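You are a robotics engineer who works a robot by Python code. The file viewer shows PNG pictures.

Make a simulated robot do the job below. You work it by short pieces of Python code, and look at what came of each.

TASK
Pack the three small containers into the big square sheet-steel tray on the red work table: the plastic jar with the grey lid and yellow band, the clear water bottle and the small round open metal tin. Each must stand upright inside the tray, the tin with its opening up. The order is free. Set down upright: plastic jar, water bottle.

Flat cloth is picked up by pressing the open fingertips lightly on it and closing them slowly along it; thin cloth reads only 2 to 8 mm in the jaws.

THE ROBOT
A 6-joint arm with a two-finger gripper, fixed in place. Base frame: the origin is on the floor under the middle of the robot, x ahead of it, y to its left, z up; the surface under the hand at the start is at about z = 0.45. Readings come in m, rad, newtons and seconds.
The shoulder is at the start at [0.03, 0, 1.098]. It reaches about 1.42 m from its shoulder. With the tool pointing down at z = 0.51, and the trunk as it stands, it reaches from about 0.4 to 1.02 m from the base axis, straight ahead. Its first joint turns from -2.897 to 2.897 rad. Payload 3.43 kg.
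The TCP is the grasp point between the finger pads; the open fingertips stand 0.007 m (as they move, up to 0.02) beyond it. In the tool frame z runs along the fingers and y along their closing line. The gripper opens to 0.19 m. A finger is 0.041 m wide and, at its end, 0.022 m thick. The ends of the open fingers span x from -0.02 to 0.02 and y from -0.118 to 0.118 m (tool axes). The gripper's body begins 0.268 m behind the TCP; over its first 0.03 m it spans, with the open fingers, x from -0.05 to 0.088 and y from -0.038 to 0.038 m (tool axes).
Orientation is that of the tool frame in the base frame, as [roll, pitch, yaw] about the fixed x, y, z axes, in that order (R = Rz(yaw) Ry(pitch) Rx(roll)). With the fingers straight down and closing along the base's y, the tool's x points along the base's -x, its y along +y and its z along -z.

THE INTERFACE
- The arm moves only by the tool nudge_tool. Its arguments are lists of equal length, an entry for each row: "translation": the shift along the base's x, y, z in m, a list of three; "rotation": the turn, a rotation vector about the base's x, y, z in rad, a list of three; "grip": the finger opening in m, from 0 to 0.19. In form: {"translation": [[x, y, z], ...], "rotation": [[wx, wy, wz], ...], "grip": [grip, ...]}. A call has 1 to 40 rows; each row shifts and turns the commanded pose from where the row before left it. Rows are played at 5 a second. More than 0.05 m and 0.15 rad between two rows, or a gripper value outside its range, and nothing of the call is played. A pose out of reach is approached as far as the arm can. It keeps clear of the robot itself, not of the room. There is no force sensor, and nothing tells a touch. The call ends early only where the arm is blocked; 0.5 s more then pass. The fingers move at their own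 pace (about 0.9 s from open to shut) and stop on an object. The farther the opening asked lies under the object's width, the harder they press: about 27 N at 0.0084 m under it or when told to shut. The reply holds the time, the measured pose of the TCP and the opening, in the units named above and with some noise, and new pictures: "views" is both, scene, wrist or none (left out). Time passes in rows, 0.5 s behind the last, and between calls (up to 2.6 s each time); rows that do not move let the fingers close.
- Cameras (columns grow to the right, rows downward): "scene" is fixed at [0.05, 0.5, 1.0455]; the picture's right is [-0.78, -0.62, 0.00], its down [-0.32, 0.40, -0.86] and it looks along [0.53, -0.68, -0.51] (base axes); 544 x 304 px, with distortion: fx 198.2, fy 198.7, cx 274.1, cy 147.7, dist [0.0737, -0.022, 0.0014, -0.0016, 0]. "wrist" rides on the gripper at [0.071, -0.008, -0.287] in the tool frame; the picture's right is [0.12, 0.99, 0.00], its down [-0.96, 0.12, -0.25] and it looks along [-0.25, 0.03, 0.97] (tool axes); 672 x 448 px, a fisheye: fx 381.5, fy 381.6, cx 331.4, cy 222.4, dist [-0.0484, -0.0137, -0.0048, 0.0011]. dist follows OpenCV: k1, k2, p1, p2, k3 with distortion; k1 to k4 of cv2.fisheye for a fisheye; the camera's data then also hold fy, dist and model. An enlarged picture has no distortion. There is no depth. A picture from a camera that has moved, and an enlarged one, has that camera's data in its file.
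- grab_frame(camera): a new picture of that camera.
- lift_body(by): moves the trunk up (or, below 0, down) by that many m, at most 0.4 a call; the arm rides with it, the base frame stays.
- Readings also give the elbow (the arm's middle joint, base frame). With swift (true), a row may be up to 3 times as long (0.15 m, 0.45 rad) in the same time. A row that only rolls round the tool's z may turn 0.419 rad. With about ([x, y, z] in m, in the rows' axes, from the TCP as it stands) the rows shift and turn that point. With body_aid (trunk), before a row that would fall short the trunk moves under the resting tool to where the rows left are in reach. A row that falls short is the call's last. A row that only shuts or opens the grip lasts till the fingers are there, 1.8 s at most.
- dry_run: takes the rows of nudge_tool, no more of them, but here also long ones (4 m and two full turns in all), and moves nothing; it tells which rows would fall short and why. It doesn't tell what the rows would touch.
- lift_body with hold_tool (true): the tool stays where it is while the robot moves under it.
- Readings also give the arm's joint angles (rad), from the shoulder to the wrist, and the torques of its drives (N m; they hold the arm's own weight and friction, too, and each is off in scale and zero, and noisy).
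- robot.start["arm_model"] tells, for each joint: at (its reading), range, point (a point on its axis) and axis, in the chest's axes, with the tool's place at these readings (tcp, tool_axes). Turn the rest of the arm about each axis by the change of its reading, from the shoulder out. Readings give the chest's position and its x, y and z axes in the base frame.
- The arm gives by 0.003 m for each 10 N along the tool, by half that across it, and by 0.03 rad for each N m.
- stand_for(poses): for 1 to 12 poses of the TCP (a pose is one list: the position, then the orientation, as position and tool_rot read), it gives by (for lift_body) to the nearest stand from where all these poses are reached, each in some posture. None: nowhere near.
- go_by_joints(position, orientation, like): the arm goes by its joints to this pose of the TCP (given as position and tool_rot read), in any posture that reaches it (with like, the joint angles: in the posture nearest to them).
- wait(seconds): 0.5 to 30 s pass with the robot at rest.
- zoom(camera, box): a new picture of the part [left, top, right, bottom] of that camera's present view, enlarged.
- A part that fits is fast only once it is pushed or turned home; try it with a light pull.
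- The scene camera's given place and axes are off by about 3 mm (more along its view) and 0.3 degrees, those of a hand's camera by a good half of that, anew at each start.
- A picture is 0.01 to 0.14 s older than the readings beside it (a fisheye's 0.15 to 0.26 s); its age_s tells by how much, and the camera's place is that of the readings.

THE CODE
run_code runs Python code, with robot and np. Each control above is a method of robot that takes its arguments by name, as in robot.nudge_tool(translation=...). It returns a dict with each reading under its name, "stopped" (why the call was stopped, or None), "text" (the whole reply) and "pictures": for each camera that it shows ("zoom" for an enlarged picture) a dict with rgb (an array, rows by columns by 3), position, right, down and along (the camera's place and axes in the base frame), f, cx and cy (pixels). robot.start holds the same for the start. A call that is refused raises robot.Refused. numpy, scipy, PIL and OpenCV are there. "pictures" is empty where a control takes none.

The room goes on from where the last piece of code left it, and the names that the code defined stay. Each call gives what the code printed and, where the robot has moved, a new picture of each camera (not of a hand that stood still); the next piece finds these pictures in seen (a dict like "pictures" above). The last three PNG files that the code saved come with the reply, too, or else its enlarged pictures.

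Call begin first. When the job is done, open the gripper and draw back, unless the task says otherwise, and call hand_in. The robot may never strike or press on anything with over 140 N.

Request:
begin()

```text
The code runs in /workdir/runs/start0.
clock: 0.0
position: [0.8189, -0.2087, 0.6974]
tool_rot: [-3.142, -0.002, -3.141]
width: 0.1902
joint angles: [0.257, 0.941, 0.0, 1.443, 0.0, 0.757, -0.257]
joint torques: [-0.77, -53.83, 0.65, -16.62, 0.01, -0.05, -0.04]
elbow: [0.5017, -0.1249, 1.3968]
trunk travel left (down, up): [-0.075, 0.365]
chest position: [0.0008, -0.0008, 1.0959]
chest axes: [[1.0, -0.0002, -0.0011], [0.0002, 1.0, 0.0], [0.0011, 0.0, 1.0]]
at 0 s; pictures: scene, wrist
```

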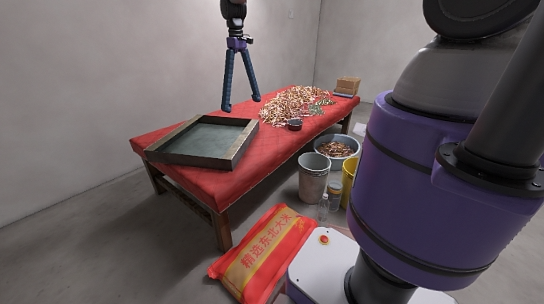

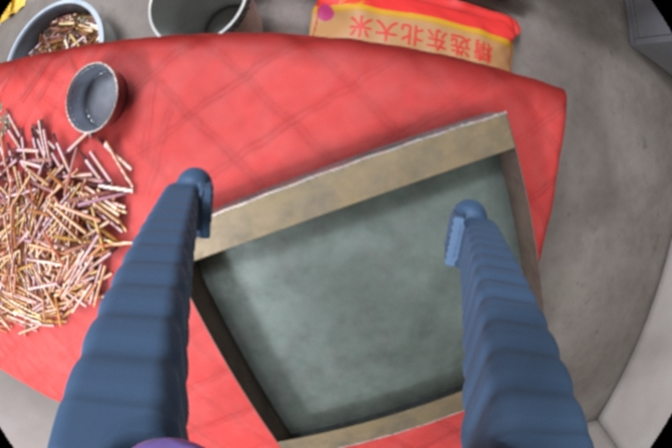

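```python
print(robot.start.keys())
print(robot.start['arm_model'])
for k,v in robot.start['pictures'].items():
    print(k,{a:b for a,b in v.items() if a!='rgb'})
from PIL import Image
r=robot.zoom(camera='scene',box=[280,130,380,230]); print(r['text'])
Image.fromarray(r['pictures']['zoom']['rgb']).save('a.png')
r=robot.zoom(camera='scene',box=[120,70,370,210]); print(r['text'])
Image.fromarray(r['pictures']['zoom']['rgb']).save('b.png')
```

```text
dict_keys(['stopped', 'text', 'clock', 'position', 'tool_rot', 'width', 'joint angles', 'joint torques', 'elbow', 'trunk travel left (down, up)', 'chest position', 'chest axes', 'pictures', 'arm_model'])
{'at': [0.25744, 0.94056, 0.0, 1.44391, 0.0, 0.75695, -0.25744], 'range': [[-2.86234, 2.86234], [-1.46608, 2.05949], [0.0, 0.0], [0.03491, 2.56563], [-2.86234, 2.86234], [-2.00713, 2.00713], [-3.00197, 3.00197]], 'point': [[0.029, 0.0, -0.1765], [0.0288, 0.0, 0.0015], [0.1623, -0.0351, 0.1025], [0.4994, -0.124, 0.3016], [0.6225, -0.1563, 0.2326], [0.817, -0.2075, 0.0203], [0.8171, -0.2075, -0.0497]], 'axis': [[0.0011, 0.0, -1.0], [0.2546, 0.967, 0.0003], [0.0, 0.0, 0.0], [0.2546, 0.967, 0.0003], [0.665, -0.1749, -0.7261], [0.2546, 0.9671, 0.0003], [0.0012, -0.0001, -1.0]], 'slides': [False, False, False, False, False, False, False], 'tcp': [0.8175, -0.2075, -0.3947], 'tool_axes': [[-1.0, 0.0001, -0.0012], [0.0001, 1.0, -0.0001], [0.0012, -0.0001, -1.0]]}
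scene {'position': array([0.05  , 0.5   , 1.0455]), 'right': array([-0.7847, -0.6199,  0.    ]), 'down': array([-0.3156,  0.3996, -0.8607]), 'along': array([ 0.5335, -0.6754, -0.5092]), 'f': 198.2, 'cx': 274.1, 'cy': 147.7, 'fy': 198.7, 'dist': array([ 0.0737, -0.022 ,  0.0014, -0.0016,  0.    ]), 'model': 'radial', 'age_s': 0.067}
wrist {'position': array([ 0.7488, -0.2167,  0.9871]), 'right': array([-1.178e-01,  9.930e-01, -5.000e-04]), 'down': array([0.9626, 0.1143, 0.2458]), 'along': array([ 0.2441,  0.0285, -0.9693]), 'f': 381.5, 'cx': 331.4, 'cy': 222.4, 'fy': 381.6, 'dist': array([-0.0484, -0.0137, -0.0048,  0.0011]), 'model': 'fisheye', 'age_s': 0.214}
3.11 times; it has an f, cx and cy of its own
2.22 times; it has an f, cx and cy of its own
at 0 s; pictures: a.png, b.png
```

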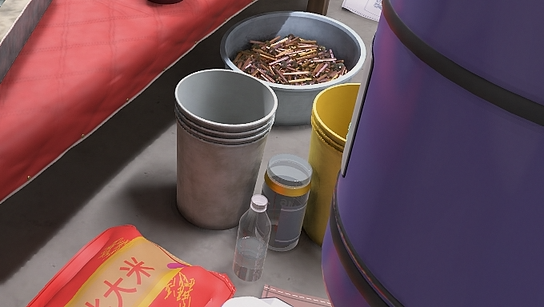

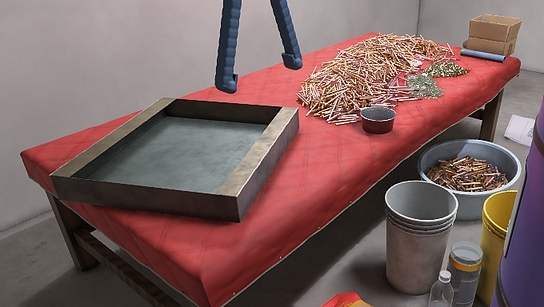

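```python
import cv2
from scipy.spatial.transform import Rotation as Rot
np.set_printoptions(precision=4,suppress=True)
def ray(p,u,v):
    K=np.array([[p['f'],0,p['cx']],[0,p.get('fy',p['f']),p['cy']],[0,0,1.]])
    pt=np.array([[[u,v]]],float)
    m=p.get('model')
    if m=='fisheye': x,y=cv2.fisheye.undistortPoints(pt,K,np.array(p['dist'],float))[0,0]
    elif m=='radial': x,y=cv2.undistortPoints(pt,K,np.array(p['dist'],float))[0,0]
    else: x,y=(u-p['cx'])/K[0,0],(v-p['cy'])/K[1,1]
    d=x*np.array(p['right'])+y*np.array(p['down'])+np.array(p['along'])
    return np.array(p['position']),d/np.linalg.norm(d)
def onz(p,u,v,z):
    o,d=ray(p,u,v); return o+d*(z-o[2])/d[2]
def proj(p,X):
    X=np.atleast_2d(np.array(X,float))-p['position']
    c=np.stack([X@p['right'],X@p['down'],X@p['along']],1)
    K=np.array([[p['f'],0,p['cx']],[0,p.get('fy',p['f']),p['cy']],[0,0,1.]])
    m=p.get('model')
    if m=='fisheye': return cv2.fisheye.projectPoints(c[:,None,:].copy(),np.zeros(3),np.zeros(3),K,np.array(p['dist'],float))[0][:,0]
    d=np.array(p['dist'],float) if m=='radial' else np.zeros(5)
    return cv2.projectPoints(c,np.zeros(3),np.zeros(3),K,d)[0][:,0]
def tri(*obs):
    A=np.zeros((3,3));b=np.zeros(3);rs=[]
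    for p,u,v in obs:
        o,d=ray(p,u,v);M=np.eye(3)-np.outer(d,d);A+=M;b+=M@o;rs.append((o,M))
    X=np.linalg.solve(A,b)
    return X,[round(float(np.linalg.norm(M@(X-o))),4) for o,M in rs]
def Z(cam,box,name=None,scale=1):
    p=robot.zoom(camera=cam,box=box)['pictures']['zoom']
    if name:
        im=Image.fromarray(p['rgb'])
        if scale!=1: im=im.resize((im.width*scale,im.height*scale),Image.LANCZOS)
        im.save(name)
    return p
S0=robot.start['pictures']['scene'];W0=robot.start['pictures']['wrist']
za=Z('scene',[305,175,355,230],'a.png',2)
print({a:b for a,b in za.items() if a!='rgb'},za['rgb'].shape)
zb=Z('scene',[270,105,320,140],'b.png',2)
zc=Z('wrist',[40,40,160,150],'c.png')
print(onz(S0,323,219,0),onz(S0,333,208,0),onz(S0,312,198,0))
print(tri((S0,294.5,121.5),(W0,93,98)))
for u,v in [(506,111),(175,220),(278,441)]: print(onz(W0,u,v,.52))
```

```text
{'position': array([0.05  , 0.5   , 1.0455]), 'right': array([-0.7847, -0.6199,  0.    ]), 'down': array([-0.3156,  0.3996, -0.8607]), 'along': array([ 0.5335, -0.6754, -0.5092]), 'f': 1127.0, 'cx': -42.4, 'cy': -152.8, 'age_s': 0.067} (307, 544, 3)
[ 0.3461 -0.3801  0.    ] [ 0.334  -0.5057  0.    ] [ 0.4898 -0.4985  0.    ]
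(array([ 0.7223, -0.5762,  0.5072]), [0.0003, 0.0003])
[0.6885 0.0082 0.52  ]
[ 0.888  -0.4131  0.52  ]
[ 1.2737 -0.2498  0.52  ]
at 0 s; pictures: a.png, b.png, c.png
```

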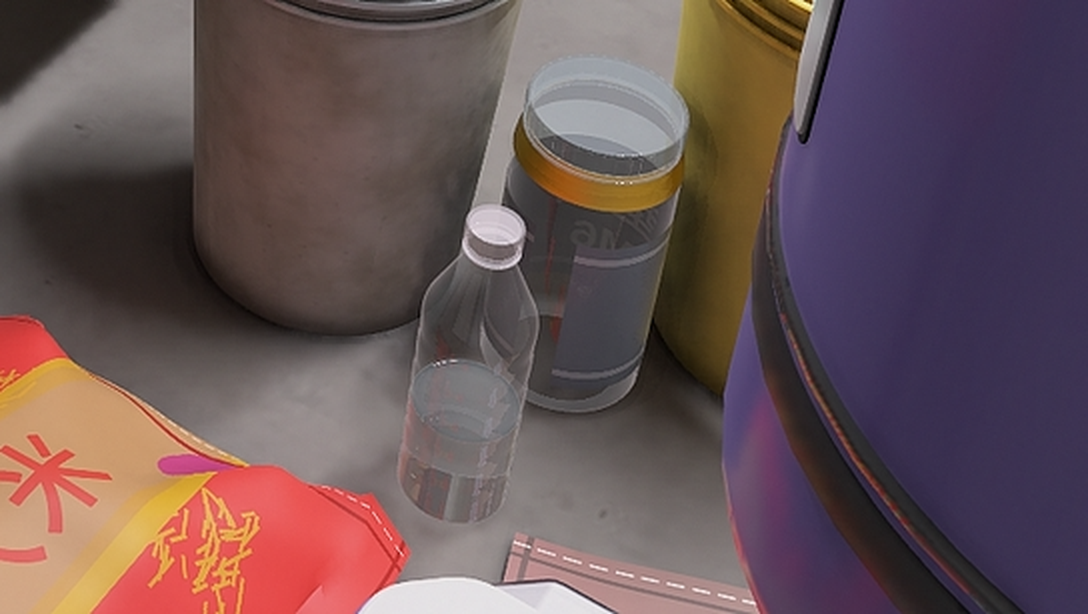

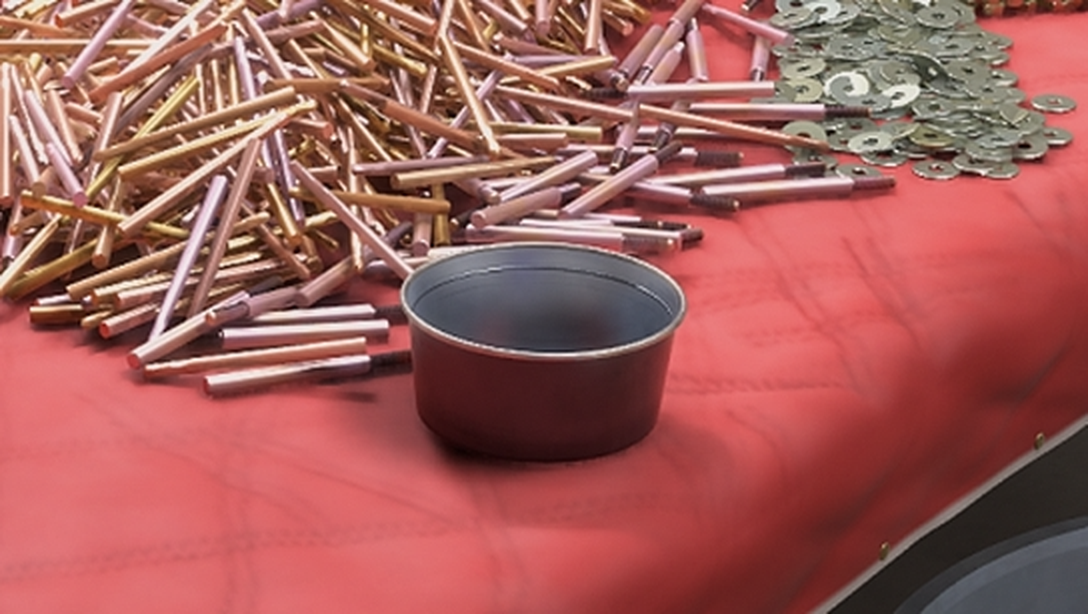

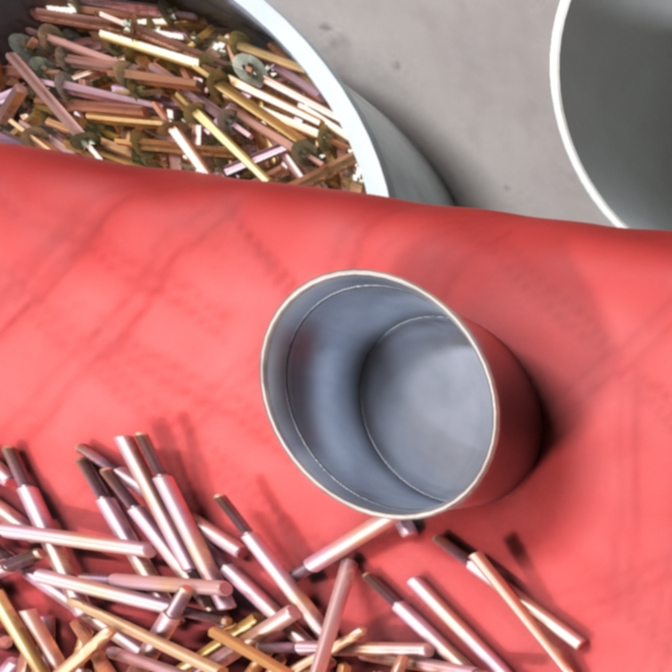

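```python
state={'r':robot.start,'grip':0.19}
R0=np.diag([-1.,1,-1])
def Rdown(yaw): return Rot.from_euler('z',yaw,degrees=True).as_matrix()@R0
def pose():
    r=state['r']; return np.array(r['position'],float),Rot.from_euler('xyz',r['tool_rot']).as_matrix()
def show(r):
    print('t',r['clock'],'pos',r['position'],'rot',r['tool_rot'],'w',r['width'],'stopped',r['stopped']);print('   q',r['joint angles'],'tau',r['joint torques'],'elbow',r['elbow'])
def rows(P,R=None,step=0.03,rstep=0.1,start=None,ease=True):
    p,Rc=start if start is not None else pose()
    d=np.array(P,float)-p
    w=np.zeros(3) if R is None else Rot.from_matrix(R@Rc.T).as_rotvec()
    n=max(1,int(np.ceil(max(np.linalg.norm(d)/step,np.linalg.norm(w)/rstep))))
    if ease and n>=3:
        wt=np.array([.33,.66]+[1.]*(n-1)+[.66,.33])
    else: wt=np.ones(n)
    wt/=wt.sum()
    return [(d*a).tolist() for a in wt],[(w*a).tolist() for a in wt]
def play(T,W,grip=None,views=None,quiet=False,**kw):
    if grip is not None: state['grip']=grip
    for i in range(0,len(T),40):
        a=dict(translation=T[i:i+40],rotation=W[i:i+40],grip=[state['grip']]*len(T[i:i+40]),**kw)
        if views and i+40>=len(T): a['views']=views
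        r=robot.nudge_tool(**a); state['r']=r
        if r['stopped']: print(r['text']);break
    if not quiet: show(r)
    return r
def goto(P,R=None,grip=None,step=0.03,rstep=0.1,views=None,quiet=False,**kw):
    T,W=rows(P,R,step,rstep); return play(T,W,grip,views,quiet,**kw)
def dry(*poses):
    T=[];W=[];p,Rc=pose()
    for P,R in poses:
        T.append((np.array(P)-p).tolist());W.append(Rot.from_matrix(R@Rc.T).as_rotvec().tolist());p,Rc=np.array(P,float),R
    print(robot.dry_run(translation=T,rotation=W,grip=[state['grip']]*len(T))['text'])
def grab(cam='wrist'): return robot.grab_frame(camera=cam)['pictures'][cam]
dry(([0.72,-0.576,0.75],R0),([0.42,-0.45,0.75],R0))
for P in ([0.346,-0.38,0.2],[0.334,-0.506,0.18],[0.346,-0.38,0.5]):
    for yaw in (0,-45,-90):
        print(P,yaw,robot.stand_for(poses=[P+Rot.from_matrix(Rdown(yaw)).as_euler('xyz').tolist()])['text'])
r=goto([0.72,-0.576,0.72],R0,views='both')
W1=r['pictures']['wrist']
```

```text
every row is in reach
[0.346, -0.38, 0.2] 0 by: 0.0
[0.346, -0.38, 0.2] -45 by: 0.0
[0.346, -0.38, 0.2] -90 by: 0.0
[0.334, -0.506, 0.18] 0 by: 0.0
[0.334, -0.506, 0.18] -45 by: 0.0
[0.334, -0.506, 0.18] -90 by: 0.0
[0.346, -0.38, 0.5] 0 by: 0.0
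[0.346, -0.38, 0.5] -45 by: 0.0
[0.346, -0.38, 0.5] -90 by: 0.0
t 4.3 pos [0.7197, -0.5743, 0.7228] rot [-3.142, -0.002, -3.141] w 0.1902 stopped None
   q [0.695, 1.047, 0.0, 1.121, 0.0, 0.974, -0.695] tau [0.14, -57.9, 1.75, -18.13, -0.01, -0.17, 0.05] elbow [0.4273, -0.3317, 1.3425]
at 4 s; pictures: scene, wrist
```

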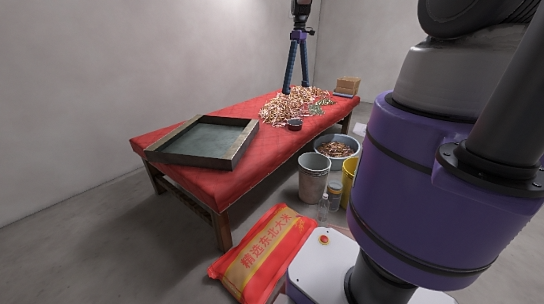

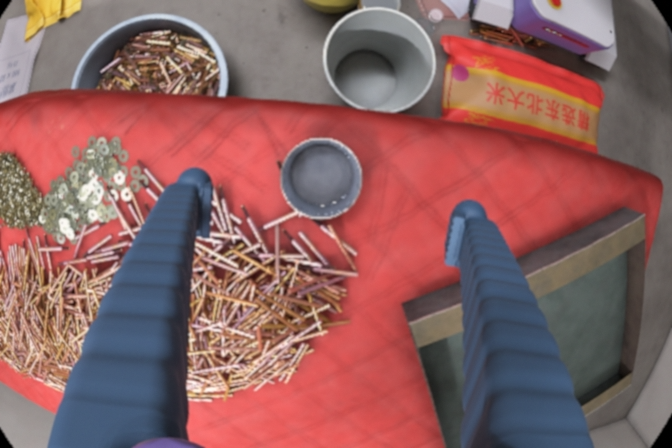

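```python
z1=Z('wrist',[260,120,380,240],'a.png')
print(tri((W0,507,111),(W1,646,214)), tri((S0,232,160),(W0,507,111),(W1,646,214)))
print(tri((S0,258.5,120),(W1,409,321)))
zt=Z('scene',[135,100,275,180],'b.png',2)
r=goto([0.50,-0.47,0.72],R0,views='both')
W2=r['pictures']['wrist']
```

```text
(array([0.6873, 0.0095, 0.5212]), [0.001, 0.001]) (array([0.6874, 0.012 , 0.5184]), [0.0006, 0.0014, 0.0013])
(array([ 0.9177, -0.4319,  0.5124]), [0.0045, 0.0045])
t 7.0 pos [0.4992, -0.4702, 0.7203] rot [-3.141, 0.006, 3.141] w 0.1902 stopped None
   q [0.789, 0.733, 0.0, 1.904, 0.005, 0.499, -0.792] tau [-0.35, -45.01, 1.45, -13.47, -0.19, -0.03, 0.09] elbow [0.3212, -0.2953, 1.4899]
at 7 s; pictures: scene, wrist, a.png, b.png
```

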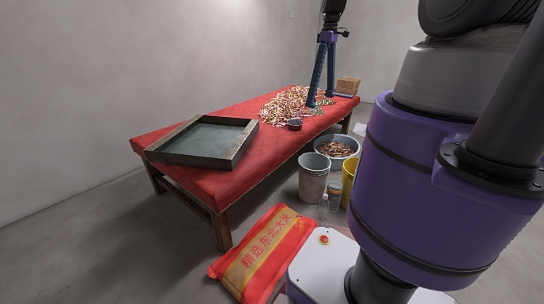

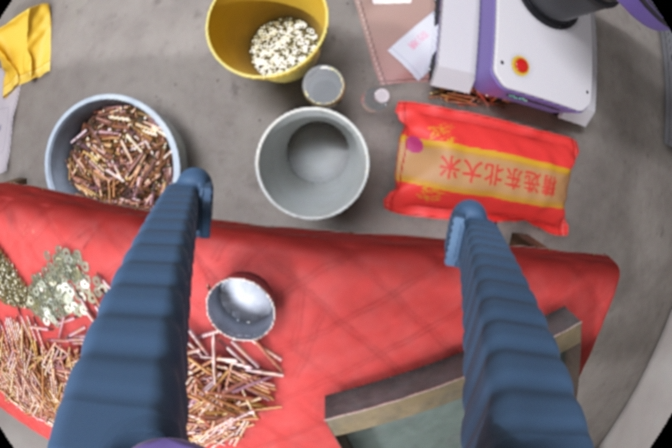

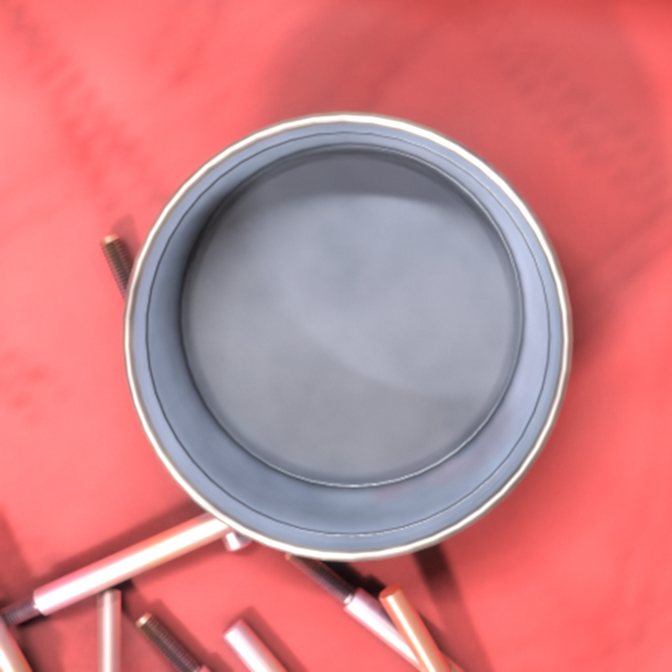

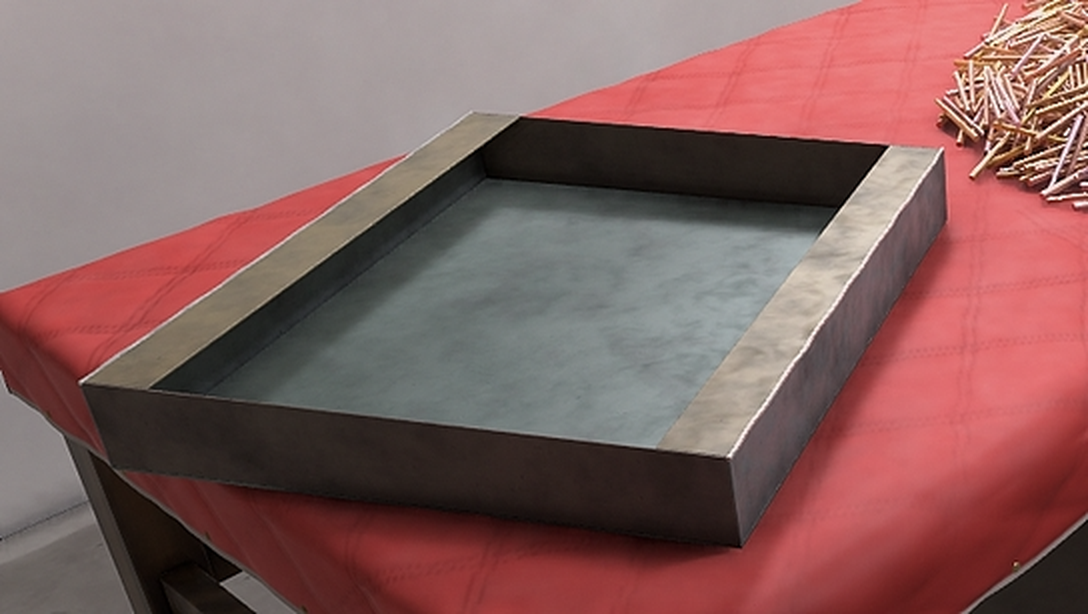

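```python
z2=Z('wrist',[285,40,405,160],'a.png')
print('tray top corners')
tc=[onz(zt,u/2,v/2,0.52) for u,v in [(730,458),(944,148),(472,112),(81,382)]]
for c in tc: print(c)
print([np.linalg.norm(tc[i]-tc[i-1]) for i in range(4)])
print('inner',[onz(zt,u/2,v/2,0.52) for u,v in [(657,447),(888,145),(522,116),(150,388)]])
def vert(p,u,v,xy):
    o,d=ray(p,u,v); t=np.dot(np.array(xy[:2])-o[:2],d[:2])/np.dot(d[:2],d[:2]); return o+t*d
print('bottom',vert(zt,742/2,547/2,tc[0]),vert(zt,947/2,223/2,tc[1]))
print('inner floor', vert(zt,486/2,177/2,tc[2]))
print('tin',tri((z1,348,336),(zb,544/2,299/2),(zc,380,394)))
print([onz(z1,u,v,0.507) for u,v in [(124,336),(572,336),(348,113),(348,560)]])
```

```text
tray top corners
[0.6908 0.0149 0.52  ]
[ 0.9175 -0.4317  0.52  ]
[ 1.3232 -0.2225  0.52  ]
[1.097  0.2213 0.52  ]
[np.float64(0.4556389287101904), np.float64(0.5008521375549728), np.float64(0.4565030431475978), np.float64(0.49812950768760106)]
inner [array([0.7355, 0.0348, 0.52  ]), array([ 0.9613, -0.4059,  0.52  ]), array([ 1.2777, -0.2454,  0.52  ]), array([1.0533, 0.1965, 0.52  ])]
bottom [0.6907 0.0148 0.4519] [ 0.9176 -0.4317  0.4467]
inner floor [ 1.323  -0.2229  0.454 ]
tin (array([ 0.7204, -0.5874,  0.4999]), [0.0024, 0.0038, 0.0016])
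[array([ 0.7244, -0.6436,  0.507 ]), array([ 0.7112, -0.5345,  0.507 ]), array([ 0.6647, -0.5951,  0.507 ]), array([ 0.774 , -0.5826,  0.507 ])]
at 7 s; pictures: a.png
```

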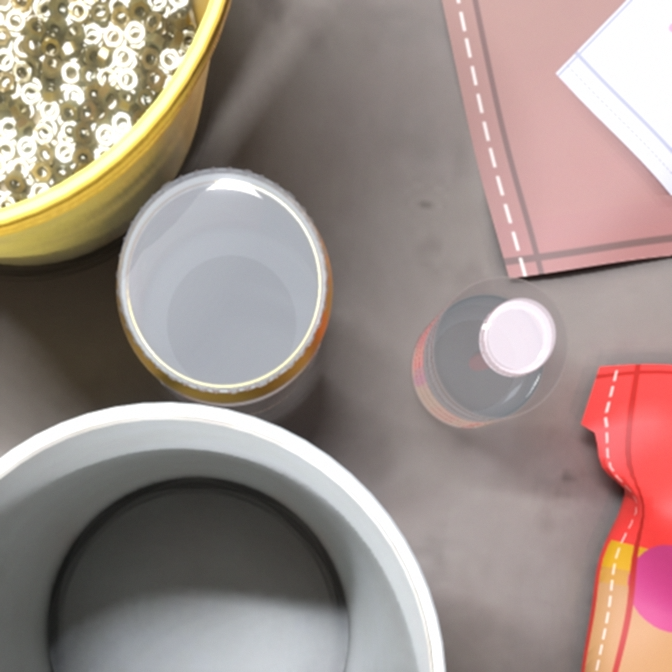

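```python
from scipy.optimize import least_squares
def fitcirc(obs,x0):
    # obs: list of (pic,[(u,v)...]) on one horizontal circle
    rs=[ray(p,u,v) for p,pts in obs for u,v in pts]
    def f(x):
        out=[]
        for o,d in rs:
            X=o+d*(x[2]-o[2])/d[2]; e=X[:2]-x[:2]; n=np.linalg.norm(e); out.append((n-x[3])*np.sqrt(1-(np.dot(e/n,d[:2]))**2))
        return out
    s=least_squares(f,x0); return s.x,np.abs(s.fun).max()
h=lambda L:[(u/2,v/2) for u,v in L]
print('cap',tri((za,496/2,221/2),(z2,519,336)))
print('lid',tri((za,608/2,104/2),(z2,223,281)))
print('lid',fitcirc([(z2,[(118,281),(328,281),(223,168),(223,393)]),(za,h([(527,96),(690,112),(600,55),(615,155)]))],[.33,-.5,.2,.045]))
print('cap',fitcirc([(z2,[(482,336),(556,336),(519,298),(519,374)])],[.33,-.5,.2,.045]))
print('tin',fitcirc([(z1,[(124,336),(572,336),(348,113),(348,560)]),(zb,h([(400,296),(687,300),(544,242),(544,359)])),(zc,[(261,375),(499,420),(355,270),(405,519)])],[.72,-.58,.5,.055]))
print('grey bucket',fitcirc([(W2,[(255,163),(370,163),(312,107),(312,220)]),(W1,[(323,58),(436,60),(379,9),(379,112)]),(S0,[(298,160),(331,163),(313,152),(316,172)])],[.5,-.5,.3,.1]))
zs=Z('scene',[290,140,370,215],'b.png',2)
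zw=Z('wrist',[190,0,440,230],'a.png')
```

```text
cap (array([ 0.3528, -0.3794,  0.2044]), [0.0024, 0.0024])
lid (array([ 0.3455, -0.5047,  0.2034]), [0.002, 0.002])
lid (array([ 0.3457, -0.5047,  0.2031,  0.0439]), np.float64(0.0023428260234771114))
cap (array([ 0.4276, -0.4779,  1.0072,  0.    ]), np.float64(2.046935289320394e-10))
tin (array([ 0.7218, -0.5878,  0.4992,  0.056 ]), np.float64(0.0031129738965703863))
grey bucket (array([ 0.5065, -0.5072,  0.306 ,  0.1064]), np.float64(0.0060226287158509))
at 7 s; pictures: b.png, a.png
```

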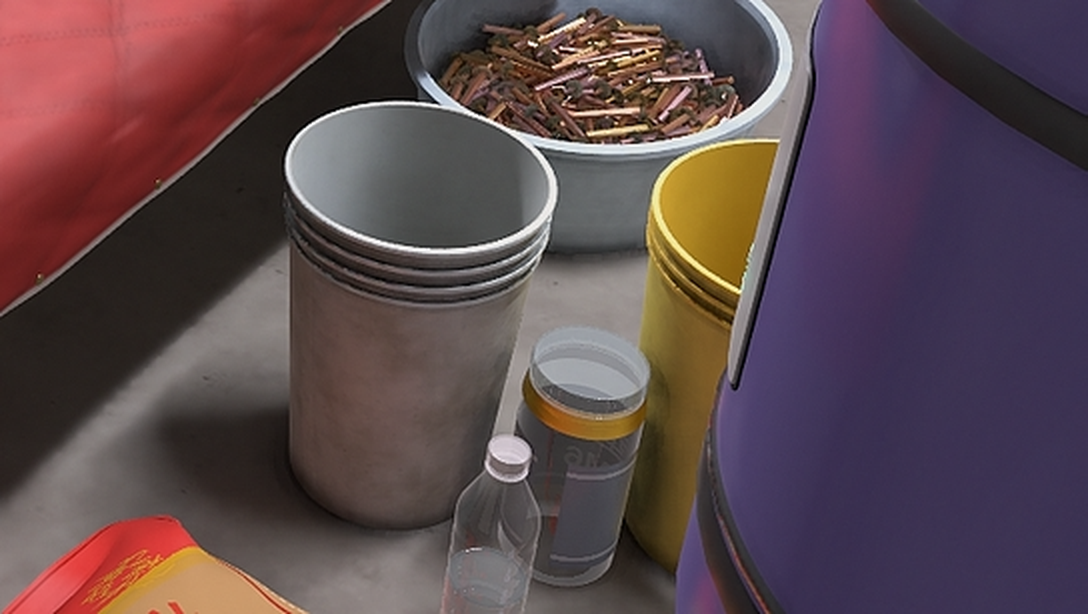

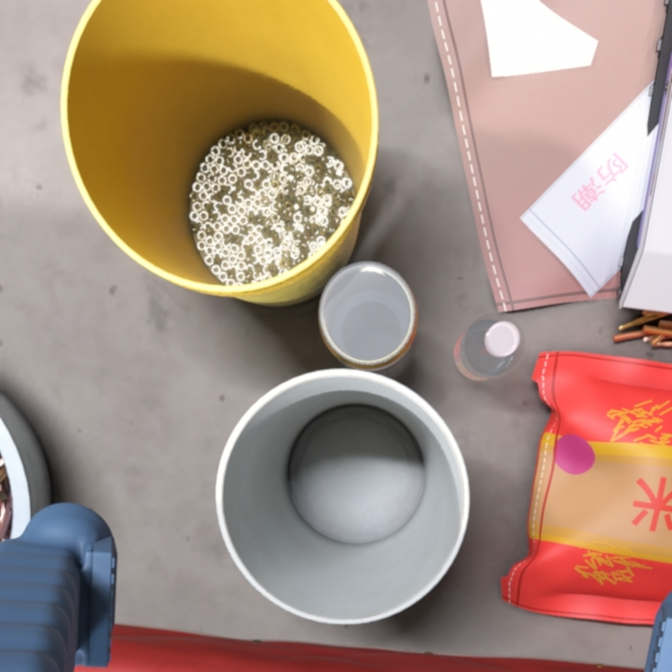

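```python
gb=fitcirc([(zw,[(216,497),(469,497),(343,369),(343,624)]),(zs,h([(285,165),(558,195),(390,100),(440,262)]))],[.5,-.5,.3,.1]);print(gb)
yb=fitcirc([(zw,[(61,105),(379,115),(240,297),(88,10),(343,10),(330,245),(120,245)]),(zs,h([(651,200),(750,139),(735,305),(680,157),(680,265)]))],[.25,-.6,.3,.1]);print(yb)
print('cap',[onz(z2,u,v,.204) for u,v in [(482,336),(556,336),(519,298),(519,374)]])
print('bottle base',[onz(z2,u,v,.0) for u,v in [(413,375),(470,428)]],[onz(za,u/2,v/2,0.01) for u,v in [(398,478),(508,490),(453,522)]])
print('jar base',[onz(za,u/2,v/2,0.01) for u,v in [(638,385),(575,412)]])
print('jar band',[onz(za,u/2,v/2,0.165) for u,v in [(514,145),(684,172)]])
print('bottle shoulder',[onz(za,u/2,v/2,0.13) for u,v in [(420,320),(539,335)]])
print('table edge',[onz(W2,u,v,.45) for u,v in [(230,224),(330,233),(430,238),(615,262)]])
print('base',[onz(W2,u,v,.25) for u,v in [(431,85),(478,93),(585,110)]],tri((S0,316,227),(W2,494,96)), tri((S0,324,239),(W2,521,65)))
def topmap(p,z,x0,x1,y0,y1,res=0.001):
    xs=np.arange(x1,x0,-res);ys=np.arange(y1,y0,-res)
    X,Y=np.meshgrid(xs,ys,indexing='ij')
    uv=proj(p,np.stack([X.ravel(),Y.ravel(),np.full(X.size,z)],1)).reshape(X.shape+(2,)).astype(np.float32)
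    im=cv2.remap(p['rgb'],uv[...,0],uv[...,1],cv2.INTER_CUBIC)
    f=lambda x,y:(int(round((y1-y)/res)),int(round((x1-x)/res)))
    for x in np.arange(np.ceil(x0*10)/10,x1,.1):
        cv2.line(im,f(x,y1),f(x,y0),(0,255,0),1);cv2.putText(im,'x%.1f'%x,f(x,y1),0,.4,(0,255,0))
    for y in np.arange(np.ceil(y0*10)/10,y1,.1):
        cv2.line(im,f(x1,y),f(x0,y),(0,255,0),1);cv2.putText(im,'y%.1f'%y,f(x1-12*res,y),0,.4,(0,255,0))
    return im,f
im,f=topmap(W2,0.2,0.1,0.75,-0.85,-0.1)
for c,col in [(gb[0],(255,255,255)),(yb[0],(255,255,0)),([.3457,-.5047,0,.046],(0,0,255)),([.3528,-.3794,0,.032],(0,255,255))]:
    cv2.circle(im,f(c[0],c[1]),int(c[3]*1000),col,1)
Image.fromarray(im).save('a.png')
```

```text
(array([ 0.5057, -0.5048,  0.3088,  0.1063]), np.float64(0.004156693839196894))
(array([ 0.2376, -0.6254,  0.3078,  0.1199]), np.float64(0.005556253300792756))
cap [array([ 0.3524, -0.3955,  0.204 ]), array([ 0.3488, -0.3649,  0.204 ]), array([ 0.3358, -0.3825,  0.204 ]), array([ 0.3655, -0.3779,  0.204 ])]
bottle base [array([ 0.3568, -0.4078,  0.    ]), array([ 0.3798, -0.3741,  0.    ])] [array([ 0.3775, -0.3573,  0.01  ]), array([ 0.3248, -0.3882,  0.01  ]), array([ 0.3391, -0.349 ,  0.01  ])]
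jar base [array([ 0.2981, -0.5072,  0.01  ]), array([ 0.3188, -0.4647,  0.01  ])]
jar band [array([ 0.3885, -0.4825,  0.165 ]), array([ 0.3033, -0.5213,  0.165 ])]
bottle shoulder [array([ 0.3806, -0.3607,  0.13  ]), array([ 0.3252, -0.3907,  0.13  ])]
table edge [array([ 0.5937, -0.6177,  0.45  ]), array([ 0.5892, -0.4617,  0.45  ]), array([ 0.5791, -0.3051,  0.45  ]), array([0.5866, 0.1261, 0.45  ])]
base [array([ 0.316, -0.29 ,  0.25 ]), array([ 0.3114, -0.1854,  0.25  ]), array([0.2758, 0.1147, 0.25  ])] (array([ 0.2974, -0.1335,  0.2134]), [0.0067, 0.0067]) (array([ 0.223 , -0.0814,  0.2434]), [0.0033, 0.0033])
at 7 s; pictures: a.png
```

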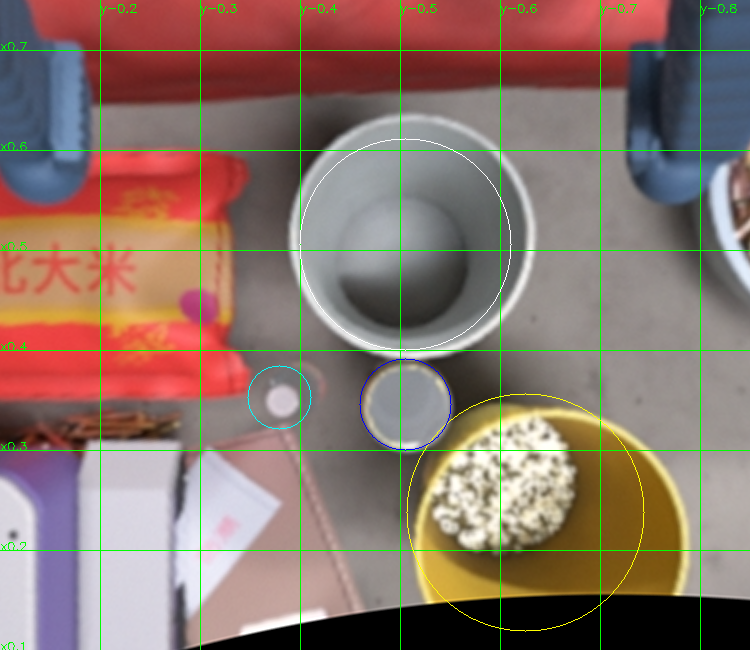

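```python
O=tc[0][:2]; e1=(tc[1]-tc[0])[:2];e1/=np.linalg.norm(e1); e2=np.array([-e1[1],e1[0]])
def tray(a,b,z): return np.array([*(O+a*e1+b*e2),z])
for a,b,z in [(.12,.15,.485),(.25,.14,.485),(.25,.14,.63),(.38,.14,.63),(.38,.14,.75),(.12,.29,.63),(.12,.29,.75)]:
    print(a,b,tray(a,b,z)); dry((tray(a,b,z),R0))
goto([0.60,-0.55,0.70],R0,grip=0.16,quiet=True)
r=goto([0.721,-0.587,0.58],R0,views='both')
W3=r['pictures']['wrist']
z3=Z('wrist',[230,110,430,310],'a.png')
zf=Z('scene',[260,20,340,140],'b.png',2)
```

```text
0.12 0.15 [ 0.8788 -0.0242  0.485 ]
every row is in reach
0.25 0.14 [ 0.9288 -0.1447  0.485 ]
every row is in reach
0.25 0.14 [ 0.9288 -0.1447  0.63  ]
every row is in reach
0.38 0.14 [ 0.9876 -0.2606  0.63  ]
every row is in reach
0.38 0.14 [ 0.9876 -0.2606  0.75  ]
every row is in reach
0.12 0.29 [1.0037 0.0391 0.63  ]
every row is in reach
0.12 0.29 [1.0037 0.0391 0.75  ]
every row is in reach
t 11.3 pos [0.72, -0.5848, 0.5798] rot [-3.141, -0.004, 3.14] w 0.16 stopped None
   q [0.703, 1.23, 0.0, 1.059, -0.002, 0.853, -0.702] tau [0.22, -61.42, 1.15, -18.22, 0.11, 0.15, 0.03] elbow [0.4502, -0.359, 1.2445]
at 11 s; pictures: scene, wrist, a.png, b.png
```

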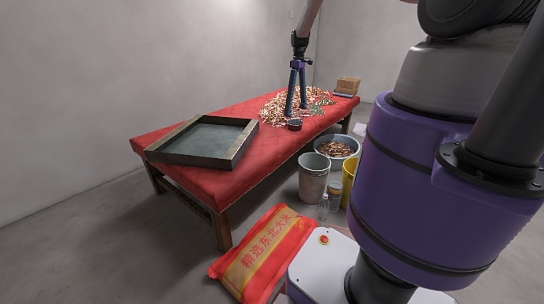

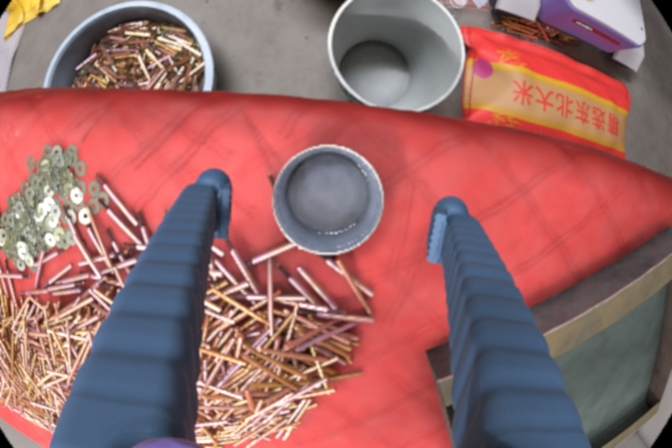

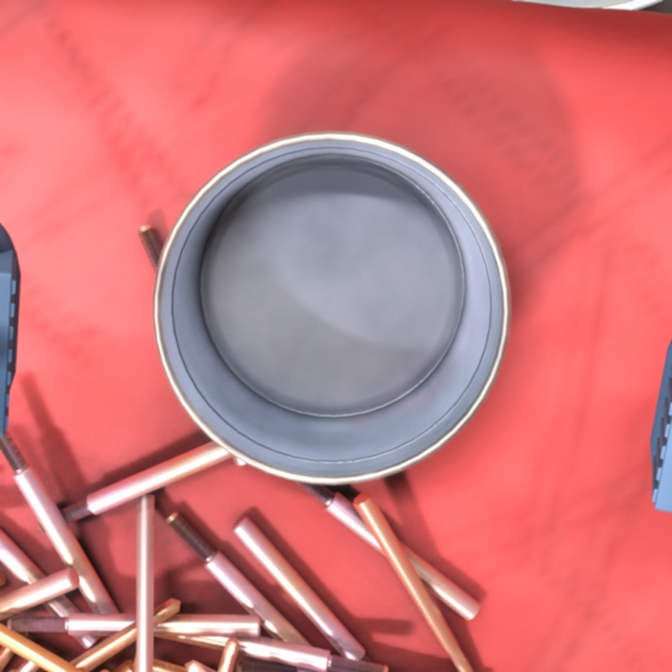

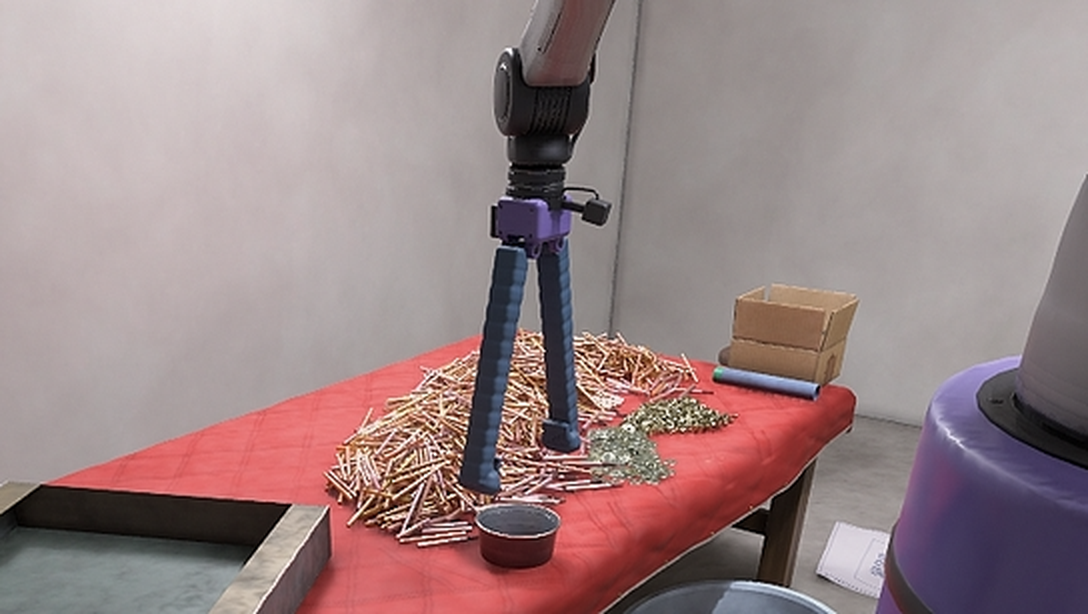

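```python
o1=(z1,[(124,336),(572,336),(348,113),(348,560)]);o3=(z3,[(154,307),(511,307),(332,130),(332,484)]);oc=(zc,[(261,375),(499,420),(355,270),(405,519)]);ob=(zb,h([(400,296),(687,300),(544,242),(544,359)]))
print(fitcirc([o1,o3,oc],[.72,-.58,.5,.055]));print(fitcirc([o1,o3,ob],[.72,-.58,.5,.055]));print(fitcirc([o1,o3],[.72,-.58,.5,.055]))
zg=Z('scene',[275,95,320,135],'a.png',2)
zg2=Z('scene',[275,55,320,120],'b.png',2)
p,Rc=pose()
print(proj(zg,[p,p+[0,.08,0],p-[0,.08,0]])*2, proj(z3,[p]))
```

```text
(array([ 0.7211, -0.5883,  0.4996,  0.0557]), np.float64(0.001134333219403158))
(array([ 0.7225, -0.5878,  0.4985,  0.056 ]), np.float64(0.0025173099305288165))
(array([ 0.7187, -0.5885,  0.5151,  0.0537]), np.float64(0.0009032709042216014))
[[521.9921 246.1182]
 [416.9954 299.148 ]
 [618.7744 197.2371]] [[344.6159 368.335 ]]
at 11 s; pictures: a.png, b.png
```

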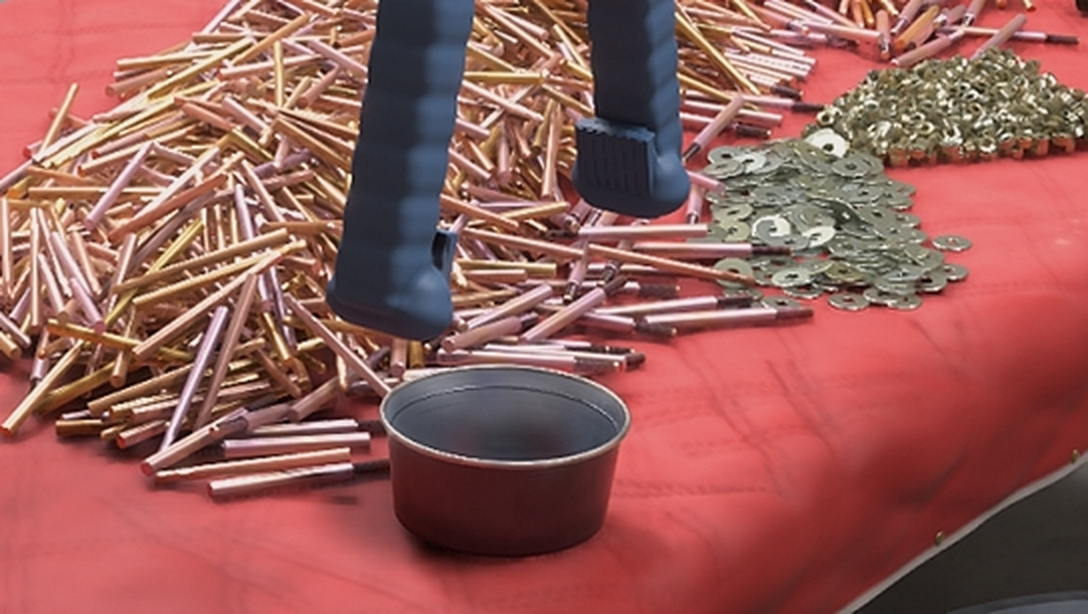

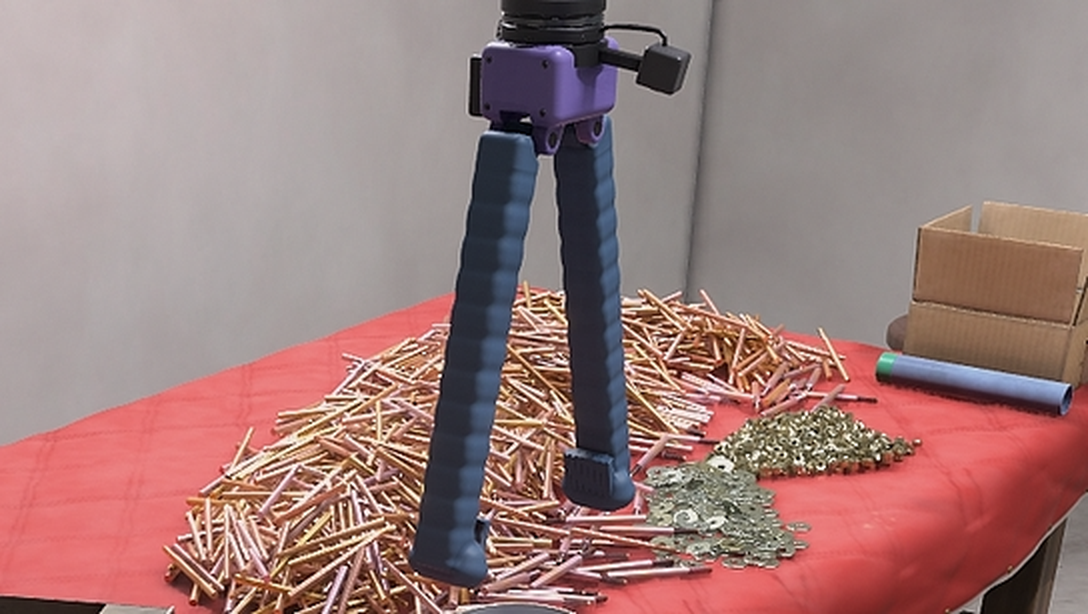

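```python
goto([0.7212,-0.588,0.53],R0,grip=0.145,step=0.02)
r=goto([0.7212,-0.588,0.479],R0,step=0.012,views='both')
zg=Z('scene',[275,100,320,140],'a.png',2)
```

```text
t 12.9 pos [0.7233, -0.5899, 0.5294] rot [-3.141, 0.005, 3.14] w 0.1446 stopped None
   q [0.707, 1.3, 0.0, 1.019, 0.005, 0.815, -0.712] tau [0.4, -61.46, 1.34, -17.21, 0.06, -0.01, 0.1] elbow [0.4571, -0.3626, 1.2075]
t 14.8 pos [0.7208, -0.5872, 0.4776] rot [3.139, 0.002, -3.137] w 0.1446 stopped None
   q [0.709, 1.372, 0.0, 0.979, 0.005, 0.789, -0.717] tau [-1.06, -62.4, 0.82, -16.95, -0.02, -0.07, 0.03] elbow [0.4588, -0.3687, 1.1673]
at 15 s; pictures: scene, wrist, a.png
```

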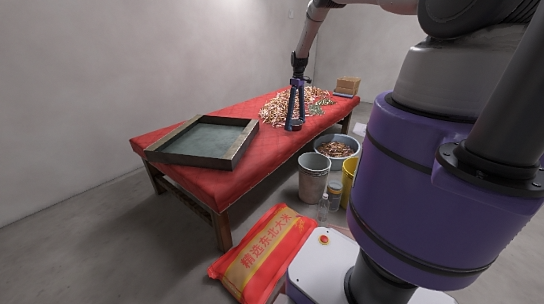

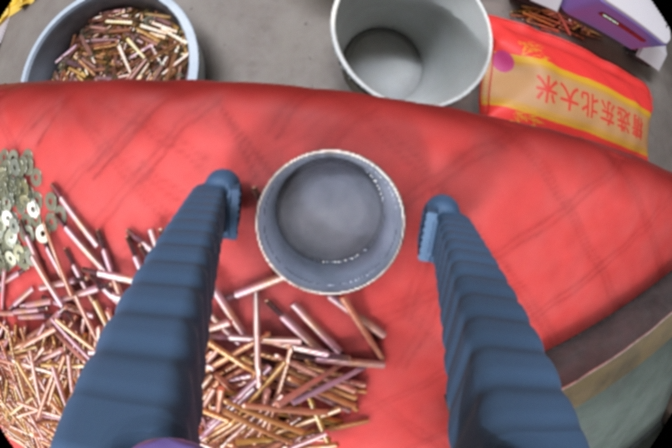

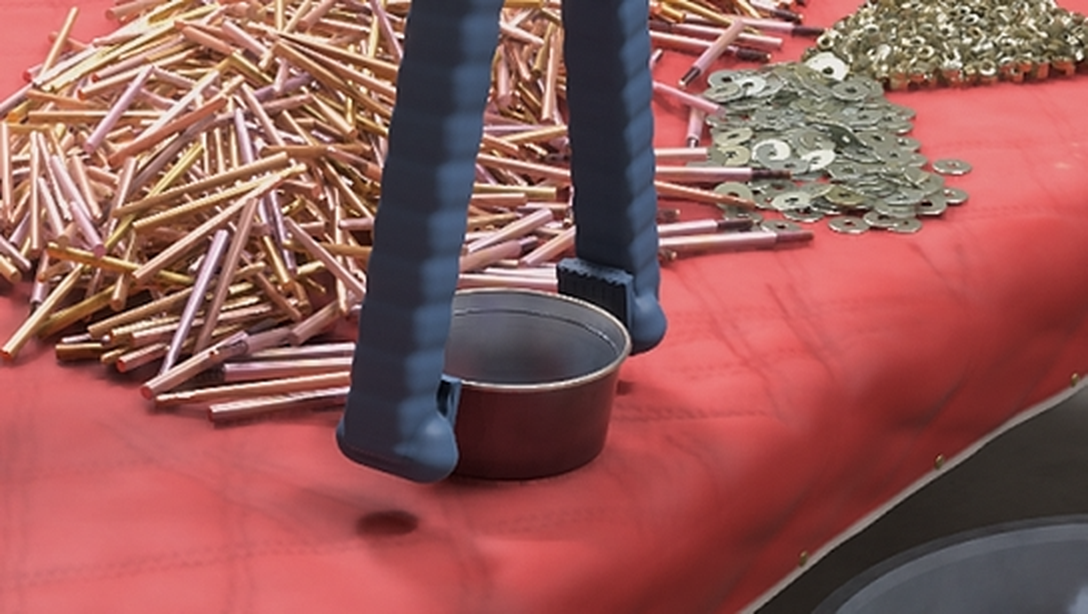

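```python
def gripto(seq,views=None):
    n=len(seq);a=dict(translation=[[0,0,0]]*n,rotation=[[0,0,0]]*n,grip=[float(s) for s in seq])
    if views:a['views']=views
    r=robot.nudge_tool(**a);state['r']=r;state['grip']=float(seq[-1]);show(r);return r
def rel(d,step=0.02,views=None,quiet=False,w=None):
    p,Rc=pose()
    return goto(p+np.array(d),None if w is None else Rot.from_rotvec(w).as_matrix()@Rc,step=step,views=views,quiet=quiet)
gripto([.135,.125,.118,.113,.108,.104,.100,.097])
ptin=pose()[0]
r=rel([0,0,0.04],step=0.008,views='both')
zg=Z('scene',[275,100,320,140],'a.png',2)
```

```text
t 17.3 pos [0.719, -0.5863, 0.4791] rot [3.139, 0.0, -3.138] w 0.1165 stopped None
   q [0.707, 1.372, 0.0, 0.976, 0.002, 0.794, -0.712] tau [-0.17, -60.06, 1.12, -17.09, 0.16, -0.03, -0.07] elbow [0.4635, -0.3666, 1.1671]
t 19.2 pos [0.7183, -0.5875, 0.5185] rot [3.139, -0.002, -3.138] w 0.1165 stopped None
   q [0.707, 1.314, 0.0, 1.014, 0.0, 0.815, -0.712] tau [0.75, -63.11, 1.24, -18.11, -0.14, 0.07, -0.03] elbow [0.4578, -0.3668, 1.1981]
at 19 s; pictures: scene, wrist, a.png
```

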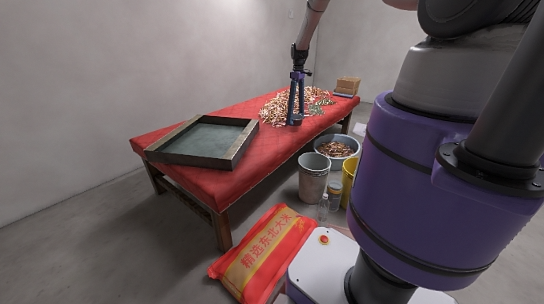

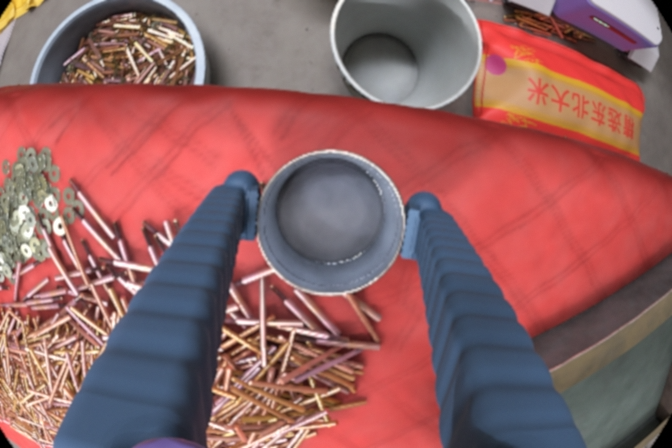

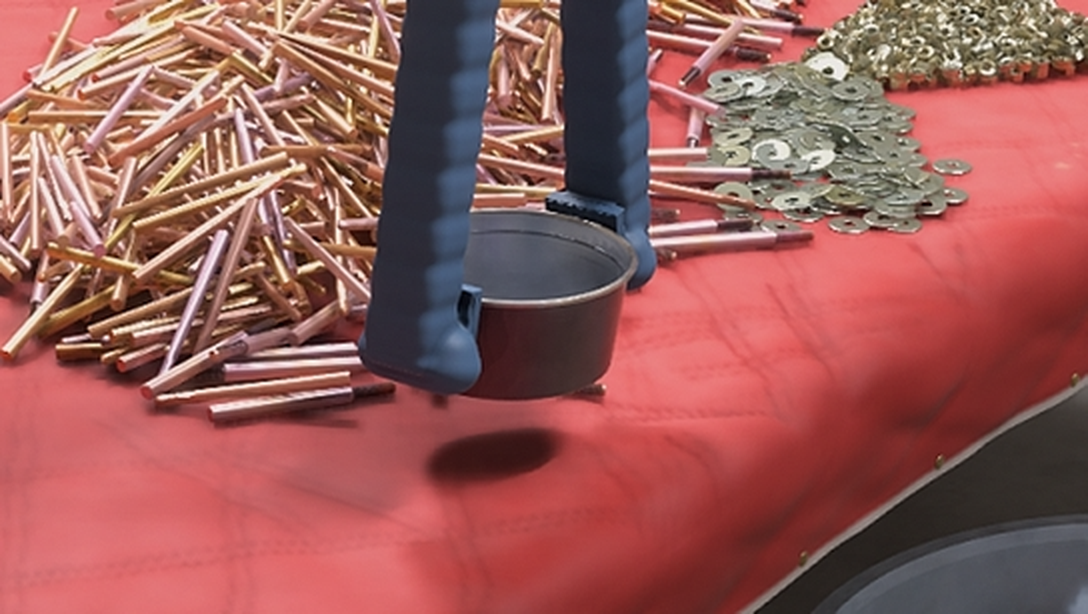

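```python
goto([0.72,-0.587,0.63],R0,step=0.02,quiet=True)
Pt=tray(.125,.16,.63)
goto(Pt,R0,step=0.035,quiet=True)
r=goto([*Pt[:2],0.56],R0,step=0.02,views='both'); W4=r['pictures']['wrist']
r=goto([*Pt[:2],0.50],R0,step=0.012,views='both')
zg=Z('scene',[170,110,260,175],'a.png',2)
```

```text
t 27.7 pos [0.89, -0.0246, 0.5625] rot [-3.14, 0.008, -3.136] w 0.1165 stopped None
   q [0.028, 1.171, 0.0, 1.265, -0.002, 0.696, -0.031] tau [-0.35, -59.72, 1.67, -16.59, -0.18, -0.05, 0.05] elbow [0.5725, -0.0154, 1.2766]
t 29.9 pos [0.8896, -0.0241, 0.4983] rot [-3.14, -0.002, -3.141] w 0.1165 stopped None
   q [0.028, 1.269, 0.0, 1.203, -0.002, 0.672, -0.026] tau [0.11, -60.59, 1.25, -16.43, -0.04, -0.07, 0.0] elbow [0.5875, -0.0159, 1.2255]
at 30 s; pictures: scene, wrist, a.png
```

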